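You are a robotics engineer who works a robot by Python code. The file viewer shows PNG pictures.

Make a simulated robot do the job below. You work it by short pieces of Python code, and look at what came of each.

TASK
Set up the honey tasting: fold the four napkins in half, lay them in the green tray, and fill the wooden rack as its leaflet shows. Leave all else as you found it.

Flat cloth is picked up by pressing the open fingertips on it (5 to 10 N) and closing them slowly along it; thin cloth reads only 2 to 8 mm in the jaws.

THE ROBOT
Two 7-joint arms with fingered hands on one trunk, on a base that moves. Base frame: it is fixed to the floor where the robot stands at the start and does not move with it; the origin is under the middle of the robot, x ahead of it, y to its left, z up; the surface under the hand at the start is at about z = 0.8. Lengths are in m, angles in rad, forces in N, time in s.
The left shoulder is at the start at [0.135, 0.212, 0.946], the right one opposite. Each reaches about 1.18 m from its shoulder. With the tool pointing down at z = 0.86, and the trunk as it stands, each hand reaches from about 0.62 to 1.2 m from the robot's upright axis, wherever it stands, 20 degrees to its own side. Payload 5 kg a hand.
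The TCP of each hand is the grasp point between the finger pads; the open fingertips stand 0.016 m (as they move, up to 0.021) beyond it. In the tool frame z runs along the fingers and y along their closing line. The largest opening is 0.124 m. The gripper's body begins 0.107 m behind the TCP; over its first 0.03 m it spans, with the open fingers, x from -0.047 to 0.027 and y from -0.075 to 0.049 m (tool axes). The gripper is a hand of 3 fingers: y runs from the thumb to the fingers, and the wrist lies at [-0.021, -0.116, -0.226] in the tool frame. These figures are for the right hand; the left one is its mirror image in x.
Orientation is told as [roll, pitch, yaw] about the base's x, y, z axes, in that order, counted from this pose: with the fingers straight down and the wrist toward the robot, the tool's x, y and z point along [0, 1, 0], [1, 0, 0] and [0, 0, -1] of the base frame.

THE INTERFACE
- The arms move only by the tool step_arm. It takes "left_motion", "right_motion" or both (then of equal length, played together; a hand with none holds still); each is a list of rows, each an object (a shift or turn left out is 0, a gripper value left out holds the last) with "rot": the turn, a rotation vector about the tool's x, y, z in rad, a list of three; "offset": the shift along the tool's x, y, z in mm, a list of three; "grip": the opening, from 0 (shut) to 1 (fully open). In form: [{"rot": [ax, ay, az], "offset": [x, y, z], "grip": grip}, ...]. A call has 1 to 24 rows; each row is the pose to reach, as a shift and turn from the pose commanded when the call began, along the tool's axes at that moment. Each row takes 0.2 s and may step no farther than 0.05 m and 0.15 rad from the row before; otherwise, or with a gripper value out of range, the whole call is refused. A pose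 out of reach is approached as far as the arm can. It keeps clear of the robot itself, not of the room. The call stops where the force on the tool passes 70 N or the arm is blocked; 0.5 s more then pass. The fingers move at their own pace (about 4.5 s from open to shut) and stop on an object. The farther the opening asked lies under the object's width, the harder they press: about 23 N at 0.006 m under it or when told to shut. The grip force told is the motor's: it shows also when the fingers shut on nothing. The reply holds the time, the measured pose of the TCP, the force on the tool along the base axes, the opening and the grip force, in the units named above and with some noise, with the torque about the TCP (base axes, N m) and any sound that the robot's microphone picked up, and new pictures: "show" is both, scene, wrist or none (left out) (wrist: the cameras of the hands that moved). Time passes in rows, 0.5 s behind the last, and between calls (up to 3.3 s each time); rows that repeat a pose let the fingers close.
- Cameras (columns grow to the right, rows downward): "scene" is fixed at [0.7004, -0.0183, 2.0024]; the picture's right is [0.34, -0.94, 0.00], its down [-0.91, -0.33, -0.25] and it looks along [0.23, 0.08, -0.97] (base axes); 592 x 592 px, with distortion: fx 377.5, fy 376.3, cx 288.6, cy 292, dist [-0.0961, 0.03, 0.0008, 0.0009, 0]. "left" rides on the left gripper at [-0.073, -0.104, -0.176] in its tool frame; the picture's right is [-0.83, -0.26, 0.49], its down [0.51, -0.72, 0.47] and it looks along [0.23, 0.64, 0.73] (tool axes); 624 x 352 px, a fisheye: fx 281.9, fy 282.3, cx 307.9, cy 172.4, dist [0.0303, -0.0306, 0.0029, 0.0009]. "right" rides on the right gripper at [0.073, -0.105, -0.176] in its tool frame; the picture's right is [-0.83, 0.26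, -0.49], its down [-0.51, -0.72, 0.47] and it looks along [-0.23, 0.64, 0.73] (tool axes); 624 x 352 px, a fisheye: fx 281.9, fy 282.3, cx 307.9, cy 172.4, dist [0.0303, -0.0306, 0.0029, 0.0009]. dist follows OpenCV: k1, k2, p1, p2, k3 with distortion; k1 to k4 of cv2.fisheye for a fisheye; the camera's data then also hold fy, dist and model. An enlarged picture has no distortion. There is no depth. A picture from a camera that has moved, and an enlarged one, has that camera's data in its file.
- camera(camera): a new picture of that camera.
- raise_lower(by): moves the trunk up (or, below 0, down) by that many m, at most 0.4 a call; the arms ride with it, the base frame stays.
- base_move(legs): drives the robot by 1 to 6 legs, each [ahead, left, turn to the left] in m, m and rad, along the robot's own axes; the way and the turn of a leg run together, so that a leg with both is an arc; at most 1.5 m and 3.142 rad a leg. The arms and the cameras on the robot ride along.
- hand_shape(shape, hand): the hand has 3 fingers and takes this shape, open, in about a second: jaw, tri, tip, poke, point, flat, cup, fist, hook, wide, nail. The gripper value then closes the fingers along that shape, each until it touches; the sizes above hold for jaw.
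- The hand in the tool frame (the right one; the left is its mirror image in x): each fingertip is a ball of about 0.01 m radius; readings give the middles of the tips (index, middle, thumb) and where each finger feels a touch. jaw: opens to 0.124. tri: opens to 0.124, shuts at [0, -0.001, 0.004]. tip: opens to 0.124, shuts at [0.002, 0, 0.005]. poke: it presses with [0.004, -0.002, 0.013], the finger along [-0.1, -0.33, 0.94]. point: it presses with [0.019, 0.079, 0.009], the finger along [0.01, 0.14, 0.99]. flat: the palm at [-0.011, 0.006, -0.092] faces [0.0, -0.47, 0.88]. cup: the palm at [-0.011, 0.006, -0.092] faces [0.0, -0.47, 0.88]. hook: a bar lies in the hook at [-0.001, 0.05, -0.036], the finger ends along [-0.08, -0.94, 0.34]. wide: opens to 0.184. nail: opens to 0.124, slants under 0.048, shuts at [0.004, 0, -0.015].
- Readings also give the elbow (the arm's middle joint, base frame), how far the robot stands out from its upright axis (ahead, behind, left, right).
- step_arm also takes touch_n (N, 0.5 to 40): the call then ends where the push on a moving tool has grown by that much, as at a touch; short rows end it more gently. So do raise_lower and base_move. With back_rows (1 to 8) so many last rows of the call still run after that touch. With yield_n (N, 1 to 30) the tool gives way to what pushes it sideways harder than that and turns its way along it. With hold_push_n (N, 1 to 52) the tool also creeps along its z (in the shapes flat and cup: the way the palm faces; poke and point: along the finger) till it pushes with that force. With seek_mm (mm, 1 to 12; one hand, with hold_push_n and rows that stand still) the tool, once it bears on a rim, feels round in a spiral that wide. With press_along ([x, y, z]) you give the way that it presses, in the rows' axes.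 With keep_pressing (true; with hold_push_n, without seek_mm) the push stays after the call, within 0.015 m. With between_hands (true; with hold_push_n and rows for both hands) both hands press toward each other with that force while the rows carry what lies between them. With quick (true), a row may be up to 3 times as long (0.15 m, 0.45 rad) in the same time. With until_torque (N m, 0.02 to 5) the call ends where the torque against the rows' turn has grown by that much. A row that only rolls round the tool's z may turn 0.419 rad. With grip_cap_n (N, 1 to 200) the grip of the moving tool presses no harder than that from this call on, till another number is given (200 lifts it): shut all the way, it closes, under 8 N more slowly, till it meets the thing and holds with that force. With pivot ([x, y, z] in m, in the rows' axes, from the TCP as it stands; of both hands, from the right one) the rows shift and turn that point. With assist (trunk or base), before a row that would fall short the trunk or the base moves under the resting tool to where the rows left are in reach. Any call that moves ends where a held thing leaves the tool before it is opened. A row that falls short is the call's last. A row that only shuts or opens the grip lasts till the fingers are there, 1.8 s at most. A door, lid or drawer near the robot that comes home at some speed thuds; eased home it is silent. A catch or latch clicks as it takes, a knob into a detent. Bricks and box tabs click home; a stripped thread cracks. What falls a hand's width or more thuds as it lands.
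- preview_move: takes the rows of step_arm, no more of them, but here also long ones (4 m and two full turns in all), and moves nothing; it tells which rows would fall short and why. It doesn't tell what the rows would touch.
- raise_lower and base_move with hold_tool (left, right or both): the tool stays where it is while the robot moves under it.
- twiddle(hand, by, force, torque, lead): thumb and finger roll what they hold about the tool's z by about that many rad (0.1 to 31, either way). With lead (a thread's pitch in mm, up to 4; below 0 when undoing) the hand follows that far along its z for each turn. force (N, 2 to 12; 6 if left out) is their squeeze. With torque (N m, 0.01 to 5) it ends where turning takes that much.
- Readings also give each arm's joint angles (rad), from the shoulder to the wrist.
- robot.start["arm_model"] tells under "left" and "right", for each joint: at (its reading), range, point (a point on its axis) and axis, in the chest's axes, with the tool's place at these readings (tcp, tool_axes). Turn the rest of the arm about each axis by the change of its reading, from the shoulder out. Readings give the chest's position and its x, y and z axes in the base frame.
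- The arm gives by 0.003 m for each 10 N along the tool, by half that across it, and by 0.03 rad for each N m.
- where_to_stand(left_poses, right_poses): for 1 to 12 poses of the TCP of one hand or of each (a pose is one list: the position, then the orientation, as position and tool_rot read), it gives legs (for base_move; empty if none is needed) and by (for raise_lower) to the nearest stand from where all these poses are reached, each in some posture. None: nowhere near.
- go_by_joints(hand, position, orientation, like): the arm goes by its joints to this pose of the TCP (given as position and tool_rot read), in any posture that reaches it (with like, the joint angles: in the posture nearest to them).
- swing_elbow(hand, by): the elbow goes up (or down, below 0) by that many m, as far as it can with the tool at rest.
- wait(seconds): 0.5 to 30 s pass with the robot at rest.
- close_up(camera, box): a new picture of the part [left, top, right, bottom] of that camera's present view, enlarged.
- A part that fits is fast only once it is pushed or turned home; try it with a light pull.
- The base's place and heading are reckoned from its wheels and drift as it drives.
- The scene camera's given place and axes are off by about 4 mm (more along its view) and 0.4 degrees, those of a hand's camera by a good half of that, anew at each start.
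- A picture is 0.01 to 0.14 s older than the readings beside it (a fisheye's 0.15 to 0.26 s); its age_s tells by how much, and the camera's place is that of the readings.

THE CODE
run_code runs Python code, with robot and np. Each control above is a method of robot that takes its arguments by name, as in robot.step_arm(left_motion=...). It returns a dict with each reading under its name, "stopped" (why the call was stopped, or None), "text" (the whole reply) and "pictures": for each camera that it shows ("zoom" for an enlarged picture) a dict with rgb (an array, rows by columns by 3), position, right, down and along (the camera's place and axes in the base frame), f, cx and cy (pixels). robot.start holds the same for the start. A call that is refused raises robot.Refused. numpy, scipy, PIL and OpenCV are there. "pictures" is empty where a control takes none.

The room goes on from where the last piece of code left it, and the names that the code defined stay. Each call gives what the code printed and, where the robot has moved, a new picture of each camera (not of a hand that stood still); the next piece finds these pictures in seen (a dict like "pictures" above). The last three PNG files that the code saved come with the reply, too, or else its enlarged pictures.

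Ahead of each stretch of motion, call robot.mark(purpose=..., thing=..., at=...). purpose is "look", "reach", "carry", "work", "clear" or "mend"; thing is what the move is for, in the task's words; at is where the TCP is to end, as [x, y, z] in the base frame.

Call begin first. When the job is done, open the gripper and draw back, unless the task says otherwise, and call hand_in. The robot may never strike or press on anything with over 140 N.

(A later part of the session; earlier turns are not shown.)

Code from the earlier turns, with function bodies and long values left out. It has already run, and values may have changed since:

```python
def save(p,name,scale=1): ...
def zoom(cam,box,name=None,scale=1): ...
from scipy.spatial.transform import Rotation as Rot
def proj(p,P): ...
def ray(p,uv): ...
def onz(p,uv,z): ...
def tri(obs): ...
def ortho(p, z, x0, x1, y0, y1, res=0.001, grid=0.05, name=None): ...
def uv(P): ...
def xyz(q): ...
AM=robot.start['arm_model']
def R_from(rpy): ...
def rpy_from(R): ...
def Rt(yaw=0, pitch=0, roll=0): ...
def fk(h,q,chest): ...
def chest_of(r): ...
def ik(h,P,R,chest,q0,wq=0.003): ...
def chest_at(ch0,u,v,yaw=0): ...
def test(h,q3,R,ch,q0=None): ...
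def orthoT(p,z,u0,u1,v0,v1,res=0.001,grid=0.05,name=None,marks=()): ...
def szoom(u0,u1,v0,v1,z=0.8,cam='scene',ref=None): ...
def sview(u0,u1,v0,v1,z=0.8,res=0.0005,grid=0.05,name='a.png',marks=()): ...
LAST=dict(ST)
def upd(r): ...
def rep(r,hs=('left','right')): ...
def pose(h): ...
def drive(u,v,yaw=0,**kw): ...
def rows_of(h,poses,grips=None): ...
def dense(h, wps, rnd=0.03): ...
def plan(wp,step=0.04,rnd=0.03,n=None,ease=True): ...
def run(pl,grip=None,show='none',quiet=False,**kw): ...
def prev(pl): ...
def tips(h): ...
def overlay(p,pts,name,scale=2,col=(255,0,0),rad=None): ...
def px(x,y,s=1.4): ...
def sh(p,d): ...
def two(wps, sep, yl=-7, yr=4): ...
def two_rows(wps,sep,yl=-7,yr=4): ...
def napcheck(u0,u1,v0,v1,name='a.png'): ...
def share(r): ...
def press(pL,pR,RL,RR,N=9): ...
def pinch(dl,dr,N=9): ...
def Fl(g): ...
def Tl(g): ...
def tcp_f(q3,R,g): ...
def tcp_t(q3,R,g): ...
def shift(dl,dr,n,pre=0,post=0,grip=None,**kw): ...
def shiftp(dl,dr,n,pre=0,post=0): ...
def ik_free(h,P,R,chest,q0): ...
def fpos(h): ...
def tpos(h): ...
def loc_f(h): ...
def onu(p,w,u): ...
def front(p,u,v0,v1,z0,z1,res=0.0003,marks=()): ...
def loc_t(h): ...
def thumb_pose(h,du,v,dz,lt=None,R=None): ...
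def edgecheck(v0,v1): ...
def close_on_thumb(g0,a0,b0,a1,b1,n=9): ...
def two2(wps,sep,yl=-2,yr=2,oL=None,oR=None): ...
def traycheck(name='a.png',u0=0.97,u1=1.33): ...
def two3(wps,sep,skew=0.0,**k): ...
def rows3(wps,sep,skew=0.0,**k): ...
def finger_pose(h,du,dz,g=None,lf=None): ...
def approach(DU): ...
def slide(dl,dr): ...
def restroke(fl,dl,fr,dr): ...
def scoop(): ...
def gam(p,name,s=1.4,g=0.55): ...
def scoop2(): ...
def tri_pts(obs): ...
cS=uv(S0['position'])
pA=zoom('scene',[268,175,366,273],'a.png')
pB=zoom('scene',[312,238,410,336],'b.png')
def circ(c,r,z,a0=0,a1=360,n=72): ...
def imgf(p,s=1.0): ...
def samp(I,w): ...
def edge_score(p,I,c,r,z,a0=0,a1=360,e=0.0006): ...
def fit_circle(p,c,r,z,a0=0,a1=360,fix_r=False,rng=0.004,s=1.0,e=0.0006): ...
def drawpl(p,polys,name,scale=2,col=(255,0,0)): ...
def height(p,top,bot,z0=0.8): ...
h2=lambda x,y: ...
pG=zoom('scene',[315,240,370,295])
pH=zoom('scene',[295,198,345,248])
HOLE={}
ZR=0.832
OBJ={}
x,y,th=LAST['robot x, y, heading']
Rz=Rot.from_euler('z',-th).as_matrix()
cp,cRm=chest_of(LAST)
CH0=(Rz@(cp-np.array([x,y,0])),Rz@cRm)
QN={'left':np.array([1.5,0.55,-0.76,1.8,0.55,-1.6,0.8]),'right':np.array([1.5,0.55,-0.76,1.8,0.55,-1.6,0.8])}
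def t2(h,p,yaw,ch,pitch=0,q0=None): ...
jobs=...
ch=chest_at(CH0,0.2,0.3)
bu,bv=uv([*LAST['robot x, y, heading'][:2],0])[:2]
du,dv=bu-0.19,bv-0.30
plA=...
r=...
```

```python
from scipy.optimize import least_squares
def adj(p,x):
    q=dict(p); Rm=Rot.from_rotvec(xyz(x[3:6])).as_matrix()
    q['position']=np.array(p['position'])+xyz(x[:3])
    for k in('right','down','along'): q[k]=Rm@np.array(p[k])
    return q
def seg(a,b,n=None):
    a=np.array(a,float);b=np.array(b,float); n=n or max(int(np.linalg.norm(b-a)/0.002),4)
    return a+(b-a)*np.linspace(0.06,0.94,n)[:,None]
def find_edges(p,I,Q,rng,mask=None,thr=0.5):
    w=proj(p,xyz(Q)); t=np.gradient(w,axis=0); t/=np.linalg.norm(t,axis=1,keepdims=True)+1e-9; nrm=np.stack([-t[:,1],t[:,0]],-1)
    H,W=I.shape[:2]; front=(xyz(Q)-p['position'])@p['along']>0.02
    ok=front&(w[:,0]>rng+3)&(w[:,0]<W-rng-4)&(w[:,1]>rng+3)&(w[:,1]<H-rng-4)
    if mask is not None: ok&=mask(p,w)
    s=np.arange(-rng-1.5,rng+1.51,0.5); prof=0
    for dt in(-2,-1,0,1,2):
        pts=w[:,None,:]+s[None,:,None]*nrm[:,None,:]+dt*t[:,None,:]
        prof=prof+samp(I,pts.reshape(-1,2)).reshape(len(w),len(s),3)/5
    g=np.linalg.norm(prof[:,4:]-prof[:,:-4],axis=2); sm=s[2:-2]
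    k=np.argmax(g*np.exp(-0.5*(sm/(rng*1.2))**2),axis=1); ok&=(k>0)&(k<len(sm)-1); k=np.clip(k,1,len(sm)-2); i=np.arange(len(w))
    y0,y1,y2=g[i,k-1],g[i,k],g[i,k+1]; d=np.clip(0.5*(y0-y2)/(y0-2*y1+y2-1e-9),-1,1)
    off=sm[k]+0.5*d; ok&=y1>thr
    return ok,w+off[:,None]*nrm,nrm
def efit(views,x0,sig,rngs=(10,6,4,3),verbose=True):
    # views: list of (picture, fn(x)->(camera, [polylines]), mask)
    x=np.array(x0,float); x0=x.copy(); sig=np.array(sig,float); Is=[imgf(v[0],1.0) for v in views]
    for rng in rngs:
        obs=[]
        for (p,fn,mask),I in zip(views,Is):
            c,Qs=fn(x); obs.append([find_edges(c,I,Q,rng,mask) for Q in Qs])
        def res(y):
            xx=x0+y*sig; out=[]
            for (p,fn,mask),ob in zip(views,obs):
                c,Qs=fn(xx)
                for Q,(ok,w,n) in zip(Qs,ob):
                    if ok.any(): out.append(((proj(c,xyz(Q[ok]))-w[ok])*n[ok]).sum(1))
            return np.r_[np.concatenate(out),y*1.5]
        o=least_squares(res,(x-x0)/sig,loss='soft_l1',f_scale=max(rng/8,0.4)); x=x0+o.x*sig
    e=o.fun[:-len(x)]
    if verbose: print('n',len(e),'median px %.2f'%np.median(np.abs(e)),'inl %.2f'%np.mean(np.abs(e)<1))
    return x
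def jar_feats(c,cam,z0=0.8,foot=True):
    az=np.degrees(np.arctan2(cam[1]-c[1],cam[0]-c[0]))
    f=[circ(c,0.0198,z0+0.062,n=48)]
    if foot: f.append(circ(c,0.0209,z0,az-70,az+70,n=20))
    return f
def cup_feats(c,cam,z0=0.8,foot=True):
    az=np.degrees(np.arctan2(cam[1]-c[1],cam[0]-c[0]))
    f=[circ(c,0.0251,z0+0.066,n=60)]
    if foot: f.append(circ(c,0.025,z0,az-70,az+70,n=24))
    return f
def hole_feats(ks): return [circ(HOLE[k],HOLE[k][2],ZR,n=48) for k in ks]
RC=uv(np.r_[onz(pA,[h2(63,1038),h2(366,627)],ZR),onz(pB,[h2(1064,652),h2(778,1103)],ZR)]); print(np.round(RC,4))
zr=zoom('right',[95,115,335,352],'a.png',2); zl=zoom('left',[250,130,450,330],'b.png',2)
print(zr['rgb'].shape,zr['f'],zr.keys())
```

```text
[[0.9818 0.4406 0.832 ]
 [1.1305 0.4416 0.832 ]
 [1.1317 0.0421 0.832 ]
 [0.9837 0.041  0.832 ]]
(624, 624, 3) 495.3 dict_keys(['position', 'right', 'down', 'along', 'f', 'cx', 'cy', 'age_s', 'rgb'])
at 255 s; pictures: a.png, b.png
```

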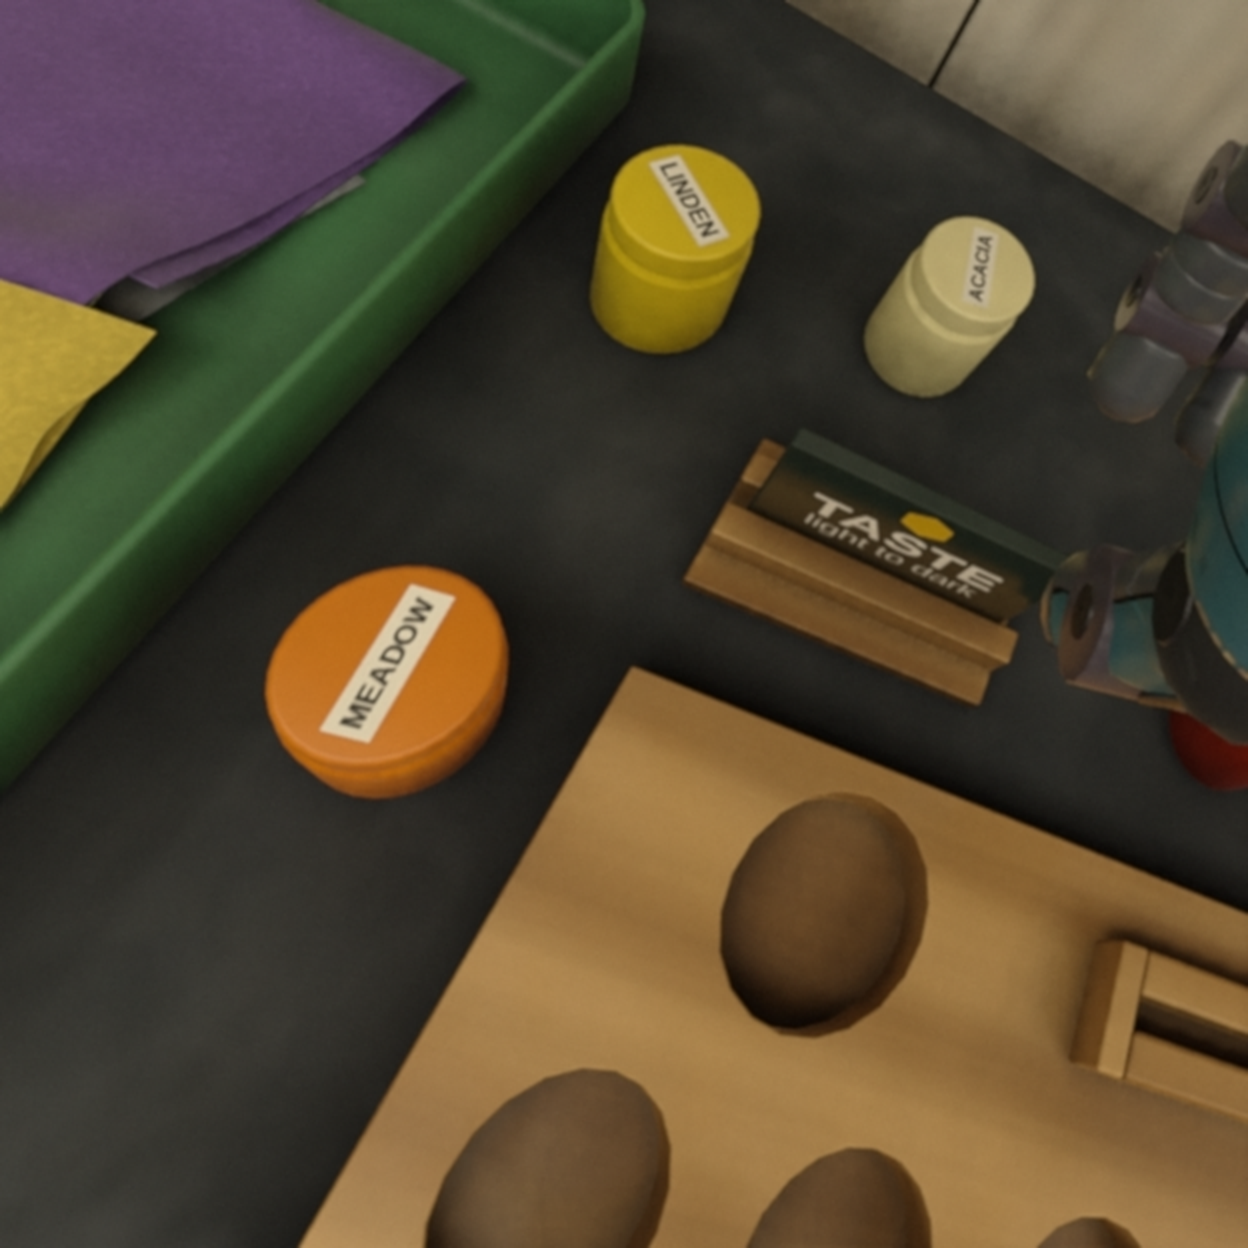

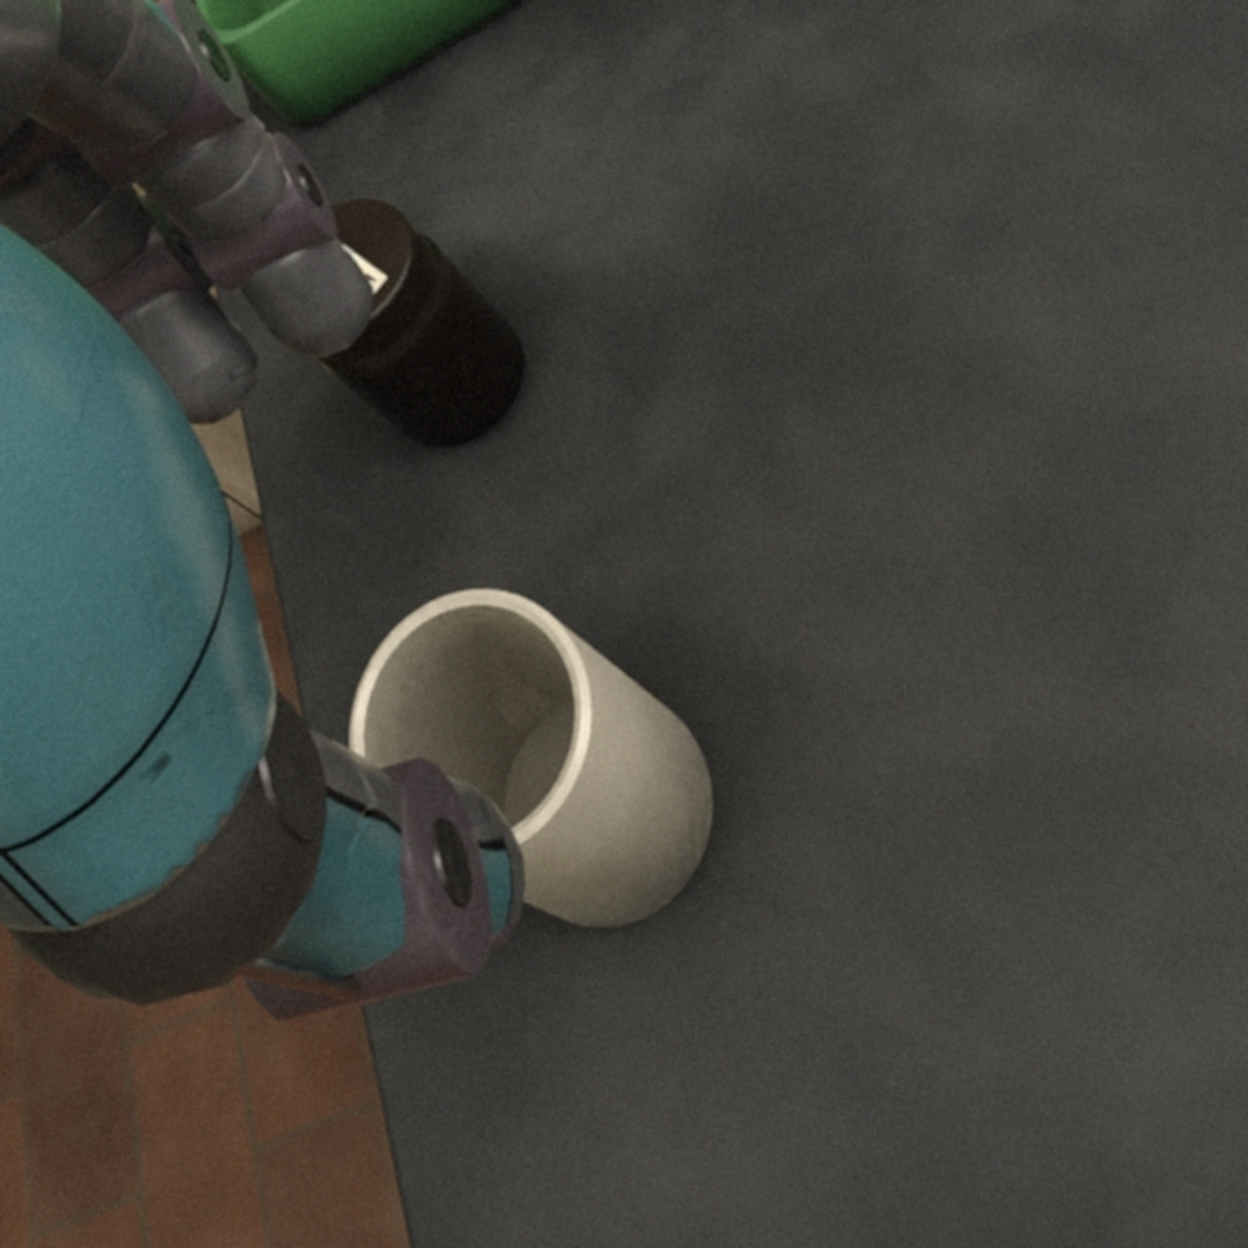

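```python
def locate(zs,featfn,t0=(0,0,0),sig=(0.004,0.004,0.003,0.004,0.004,0.004),rngs=(12,7,4,3),name=None,masks=None,r0=(0,0,0)):
    zs=zs if isinstance(zs,list) else [zs]
    Qs=featfn(uv(zs[0]['position'])+np.array(t0))
    views=[(z,(lambda x,z=z:(adj(z,x),Qs)),None if masks is None else masks[i]) for i,z in enumerate(zs)]
    x=efit(views,np.r_[t0,r0],sig,rngs)
    print('dt mm',np.round(x[:3]*1000,1),'dr deg',np.round(np.degrees(x[3:]),2))
    if name: drawpl(adj(zs[0],x),Qs,name)
    return x
def true_of(x,cam_pos,P):
    # where a point P (arm frame, uv) riding with the camera stands in the scene frame
    c=uv(cam_pos); return c+x[:3]+Rot.from_rotvec(x[3:6]).apply(np.asarray(P)-c)
def rack_edges(): return [seg(RC[0],RC[1]),seg(RC[1],RC[2]),seg(RC[2],RC[3])]
t0=RC[1]-uv(onz(zr,h2(632,667),ZR-0.003))[0]; print(t0)
xr=locate(zr,lambda c:jar_feats(OBJ['linden'],c)+jar_feats(OBJ['acacia'],c)+jar_feats(OBJ['meadow'],c,foot=False)+hole_feats(['L',0,1])+rack_edges()[:2],t0,name='a.png')
t0=np.r_[OBJ['white'],0.866]-uv(onz(zl,h2(470,722),0.869))[0]; print(t0)
xl=locate(zl,lambda c:jar_feats(OBJ['forest'],c)+cup_feats(OBJ['white'],c),t0,name='b.png')
for h,x,z in(('right',xr,zr),('left',xl,zl)):
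    P=uv(pose(h)[0]); print(h,'arm-scene',np.round((P-true_of(x,z['position'],P))*1000,1))
```

```text
[-0.0004 -0.0116  0.003 ]
n 428 median px 0.44 inl 0.92
dt mm [  0.2 -13.7   0.4] dr deg [ 0.53  0.05 -1.1 ]
[-0.0005 -0.0008 -0.003 ]
n 148 median px 0.35 inl 0.80
dt mm [-2.4 -0.7 -1. ] dr deg [ 0.08  0.28 -0.8 ]
right arm-scene [ 1.3 14.   0.4]
left arm-scene [2.1 2.  1.5]
at 255 s; pictures: a.png, b.png
```

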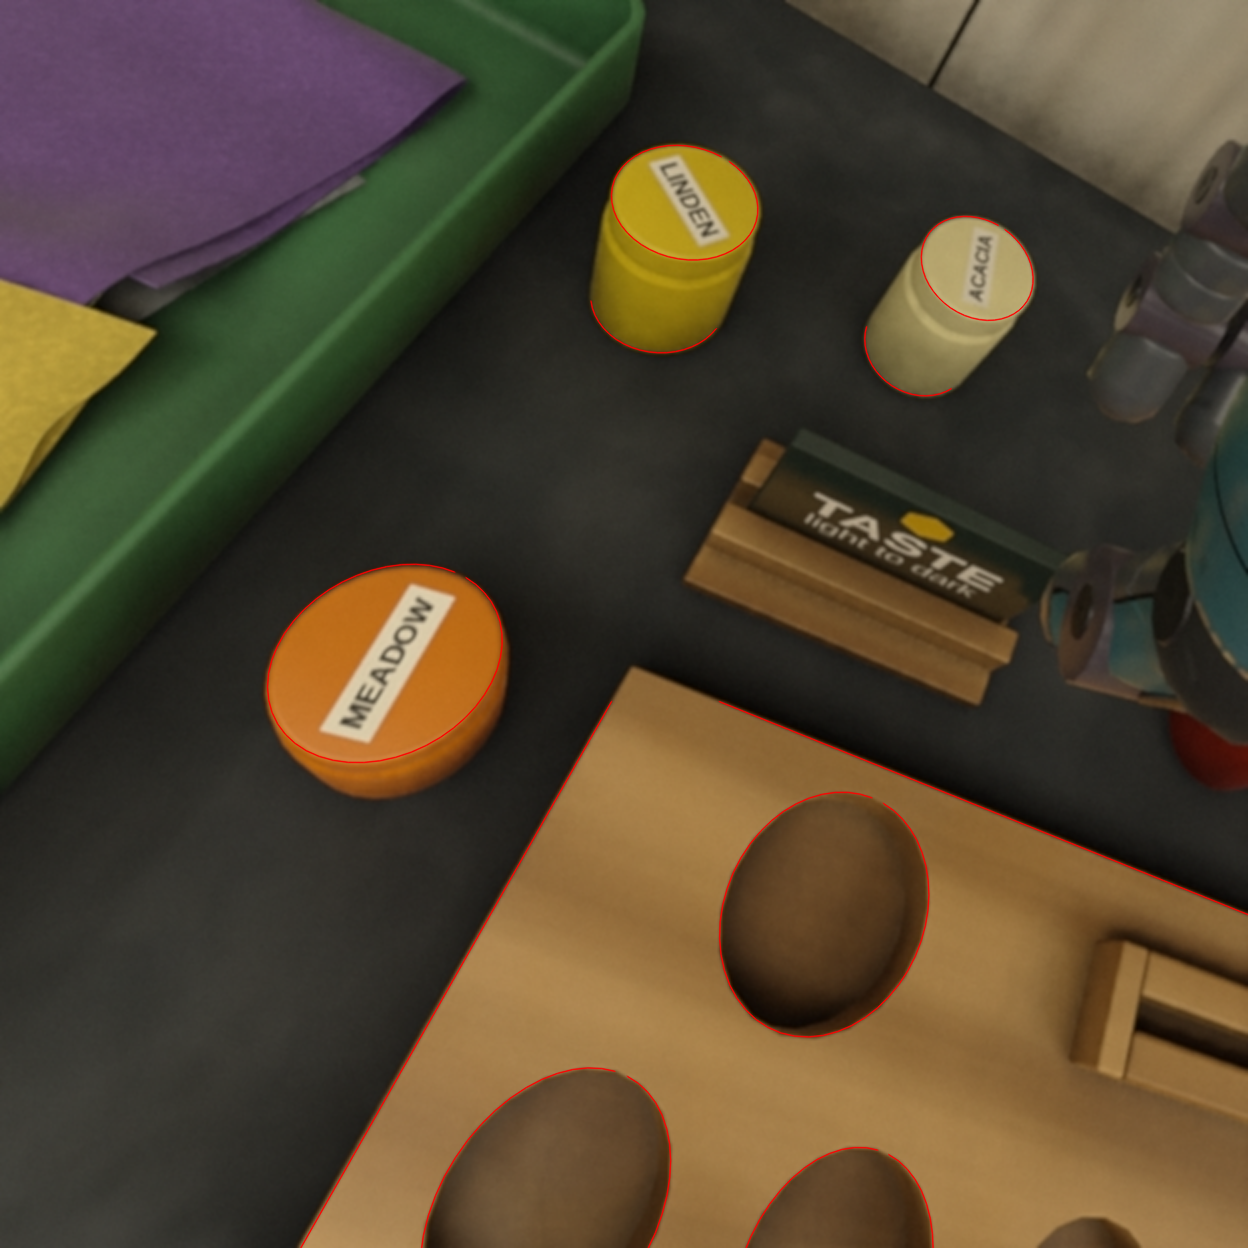

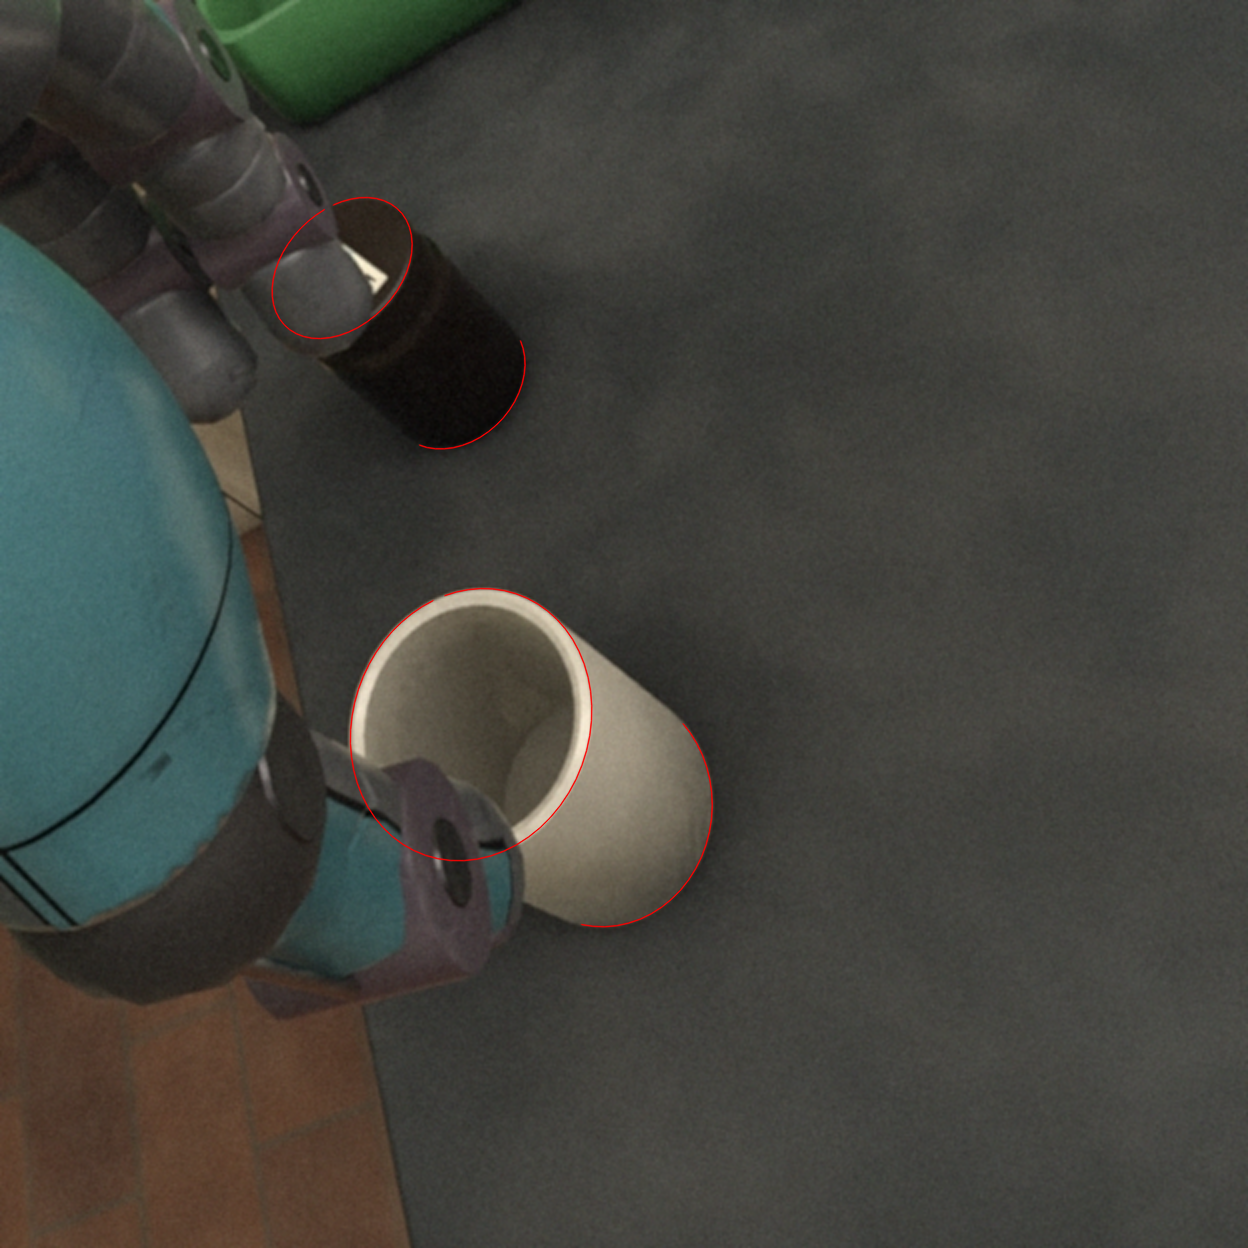

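```python
zc=adj(zr,xr)
for a,b in[((350,277),(790,447)),((371,252),(804,429))]:
    X,e=tri([(pH,h2(*a)),(zc,h2(*b))]); print('card',np.round(uv(X),4),np.round(e,4))
for a,b in[((358,396),(1137,1031)),((387,355),(1142,996)),((377,278),(1120,939)),((274,416),(1099,1071))]:
    X,e=tri([(pG,h2(*a)),(zc,h2(*b))]); print('slot',np.round(uv(X),4),np.round(e,4))
for a,b in[((288,437),(728,501)),((250,487),(712,531))]:
    X,e=tri([(pH,h2(*a)),(zc,h2(*b))]); print('holder',np.round(uv(X),4),np.round(e,4))
print(LAST['left_fingertips'],LAST['right_fingertips'])
z2=zoom('right',[180,200,300,300]); drawpl(adj(z2,xr),[],'a.png');
```

```text
card [1.1835 0.4345 0.8769] [0.0007 0.0007]
card [1.188  0.4337 0.879 ] [0.0002 0.0002]
slot [1.0935 0.2854 0.8494] [0.0001 0.0001]
slot [1.1013 0.2856 0.8489] [0.0005 0.0005]
slot [1.1119 0.2939 0.8458] [0.0005 0.0005]
slot [1.0833 0.294  0.85  ] [0.0002 0.0002]
holder [1.1832 0.4411 0.82  ] [0.0001 0.0001]
holder [1.1728 0.4408 0.8217] [0.0001 0.0001]
[[-0.008, 0.0447, 0.0043], [0.0155, 0.0464, 0.0054], [0.0, -0.0469, 0.0028]] [[0.009, 0.0255, 0.0052], [-0.016, 0.025, 0.0048], [0.0001, -0.027, 0.0041]]
at 255 s; pictures: a.png
```

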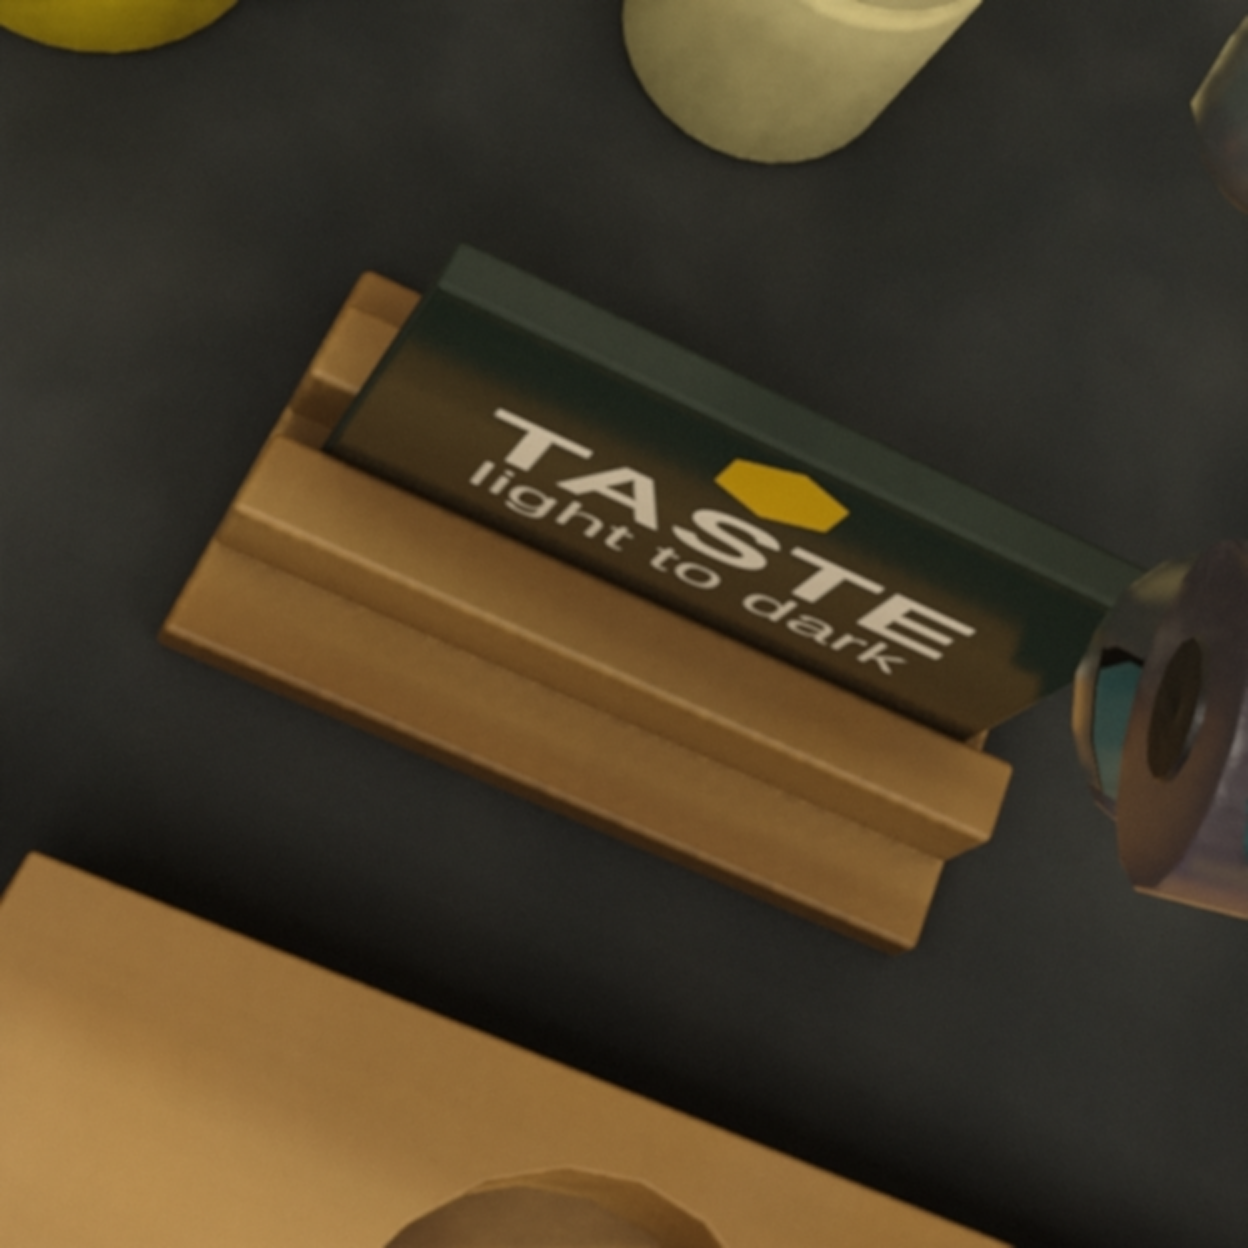

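```python
OA={'left':np.array([0.002,0.002,0.002]),'right':np.array([0.0015,0.014,-0.002])}
YA=1.0
def tcp_for(h,c,z,yaw,lx=0.002,ly=0.0):
    R=Rt(yaw+YA,0); loc=np.array([lx if h=='left' else -lx,ly,0])
    return np.r_[c[0],c[1],z]+OA[h]-uv(R@loc),R
pL,RL=tcp_for('left',OBJ['white'],0.858,2)
pR,RR=tcp_for('right',(1.1872,0.391),0.8665,0,ly=-0.0008)
pl=plan({'left':[(pL+[0,0,0.045],RL),(pL,RL)],'right':[(pR+[0,0,0.045],RR),(pR,RR)]},step=0.022,rnd=0.015)
robot.mark(purpose='reach',thing='TASTE card and white cup',at=[float(a) for a in xyz(pR)])
r=run(pl)
zr=zoom('right',[170,130,410,352],'a.png',1.5); zl=zoom('left',[220,130,440,350],'b.png',1.5)
```

```text
t 256.9 stopped None
left uvz [0.751  0.853  0.8599] rpy [0.  0.  3.2] F [0.0, 0.1, 0.3] open 0.0693 gf 0.1 elbow [0.24 0.98 1.26] q [ 1.09  1.86 -0.86  2.12  1.19 -0.61  0.69]
right uvz [1.1894 0.4071 0.8648] rpy [-0.1 -0.2  0.9] F [-0.2, -0.2, -0.1] open 0.0299 gf 0.1 elbow [0.73 0.12 1.  ] q [ 1.79 -0.   -0.93  0.94  0.46 -1.32  0.71]
{"left joints allow a turn about the tool's z of": [0.175, -1.571], "right joints allow a turn about the tool's z of": [0.873, -1.222]}
at 257 s; pictures: scene, right, left, a.png, b.png
```

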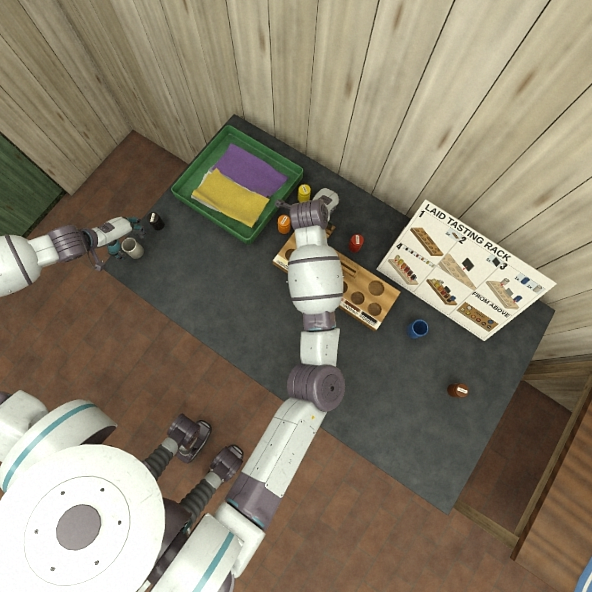

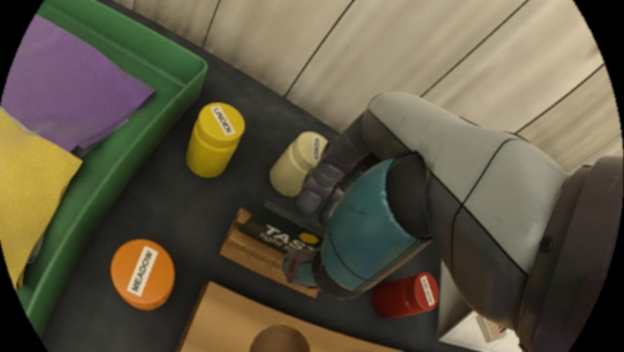

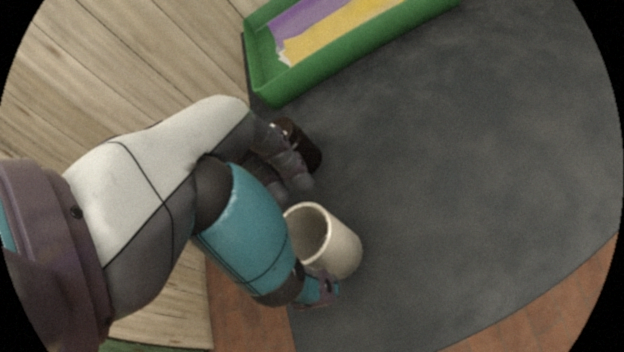

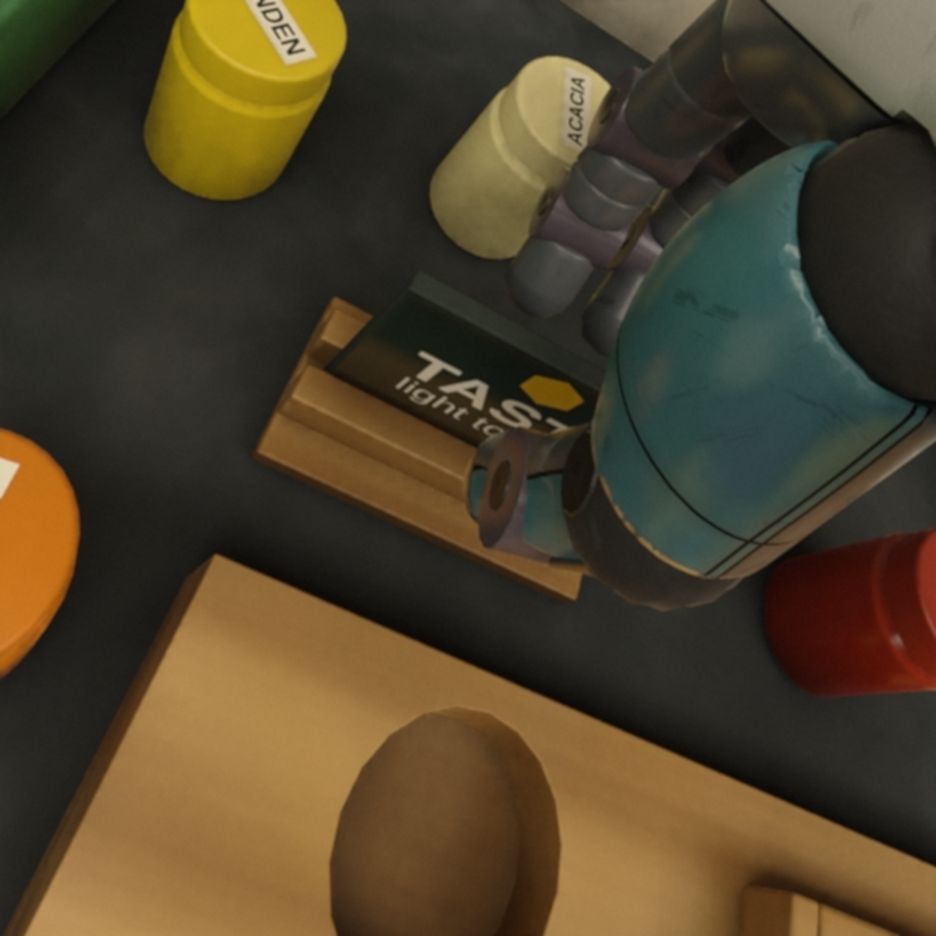

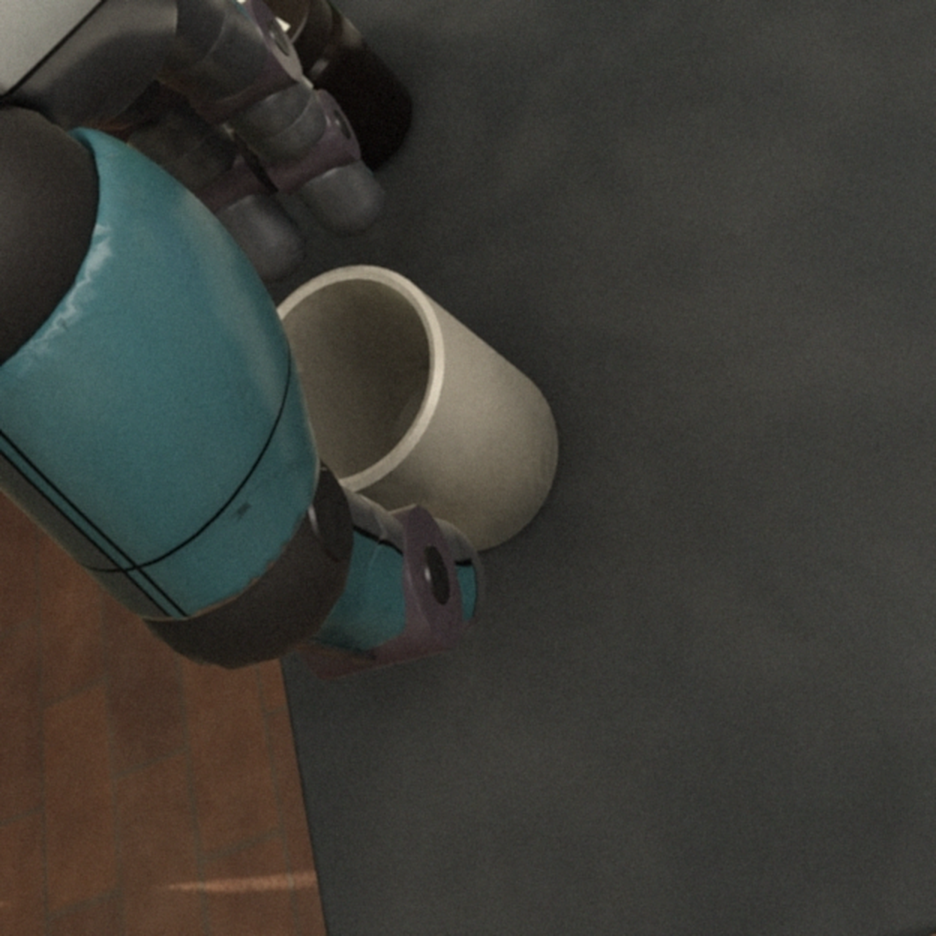

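```python
def sph(P,cam,r=0.01,n=24):
    d=np.array(P)-cam; d/=np.linalg.norm(d); a=np.cross(d,[0,0,1]); a/=np.linalg.norm(a); b=np.cross(d,a); t=np.linspace(0,2*np.pi,n)
    return np.array(P)+r*(np.cos(t)[:,None]*a+np.sin(t)[:,None]*b)
def tipsT(h,x,z): return np.array([true_of(x,z['position'],p) for p in uv(tips(h))])
xr=locate(zr,lambda c:jar_feats(OBJ['linden'],c)+jar_feats(OBJ['acacia'],c)[1:]+jar_feats(OBJ['heather'],c)[1:]+jar_feats(OBJ['meadow'],c,foot=False)+hole_feats(['L'])+rack_edges()[:2],xr[:3],r0=xr[3:],name=None)
xl=locate(zl,lambda c:jar_feats(OBJ['forest'],c)[1:]+cup_feats(OBJ['white'],c),xl[:3],r0=xl[3:])
TR=tipsT('right',xr,zr); TL=tipsT('left',xl,zl); print(np.round(TR,4),np.round(TL,4))
c=uv(adj(zr,xr)['position']); drawpl(adj(zr,xr),[sph(p,c) for p in TR]+hole_feats(['L'])+rack_edges()+[[(1.1845,0.4345,0.82),(1.1845,0.4345,0.876),(1.1845,0.3475,0.876)]],'a.png')
c=uv(adj(zl,xl)['position']); drawpl(adj(zl,xl),[sph(p,c) for p in TL]+cup_feats(OBJ['white'],c),'b.png')
p=zoom('scene',[98,205,168,275]); drawpl(p,[sph(q,cS) for q in TL]+cup_feats(OBJ['white'],cS),'c.png');
```

```text
n 266 median px 0.12 inl 0.89
dt mm [  1.5 -14.3   2.8] dr deg [ 0.47  0.22 -1.06]
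n 85 median px 1.24 inl 0.47
dt mm [ -5.6 -12.9   0.8] dr deg [ 2.59  0.09 -0.99]
[[1.2144 0.4013 0.8614]
 [1.2139 0.3763 0.8616]
 [1.1619 0.3925 0.8625]] [[0.7914 0.8402 0.8596]
 [0.7922 0.8638 0.8595]
 [0.6996 0.8447 0.8614]]
at 257 s; pictures: a.png, b.png, c.png
```

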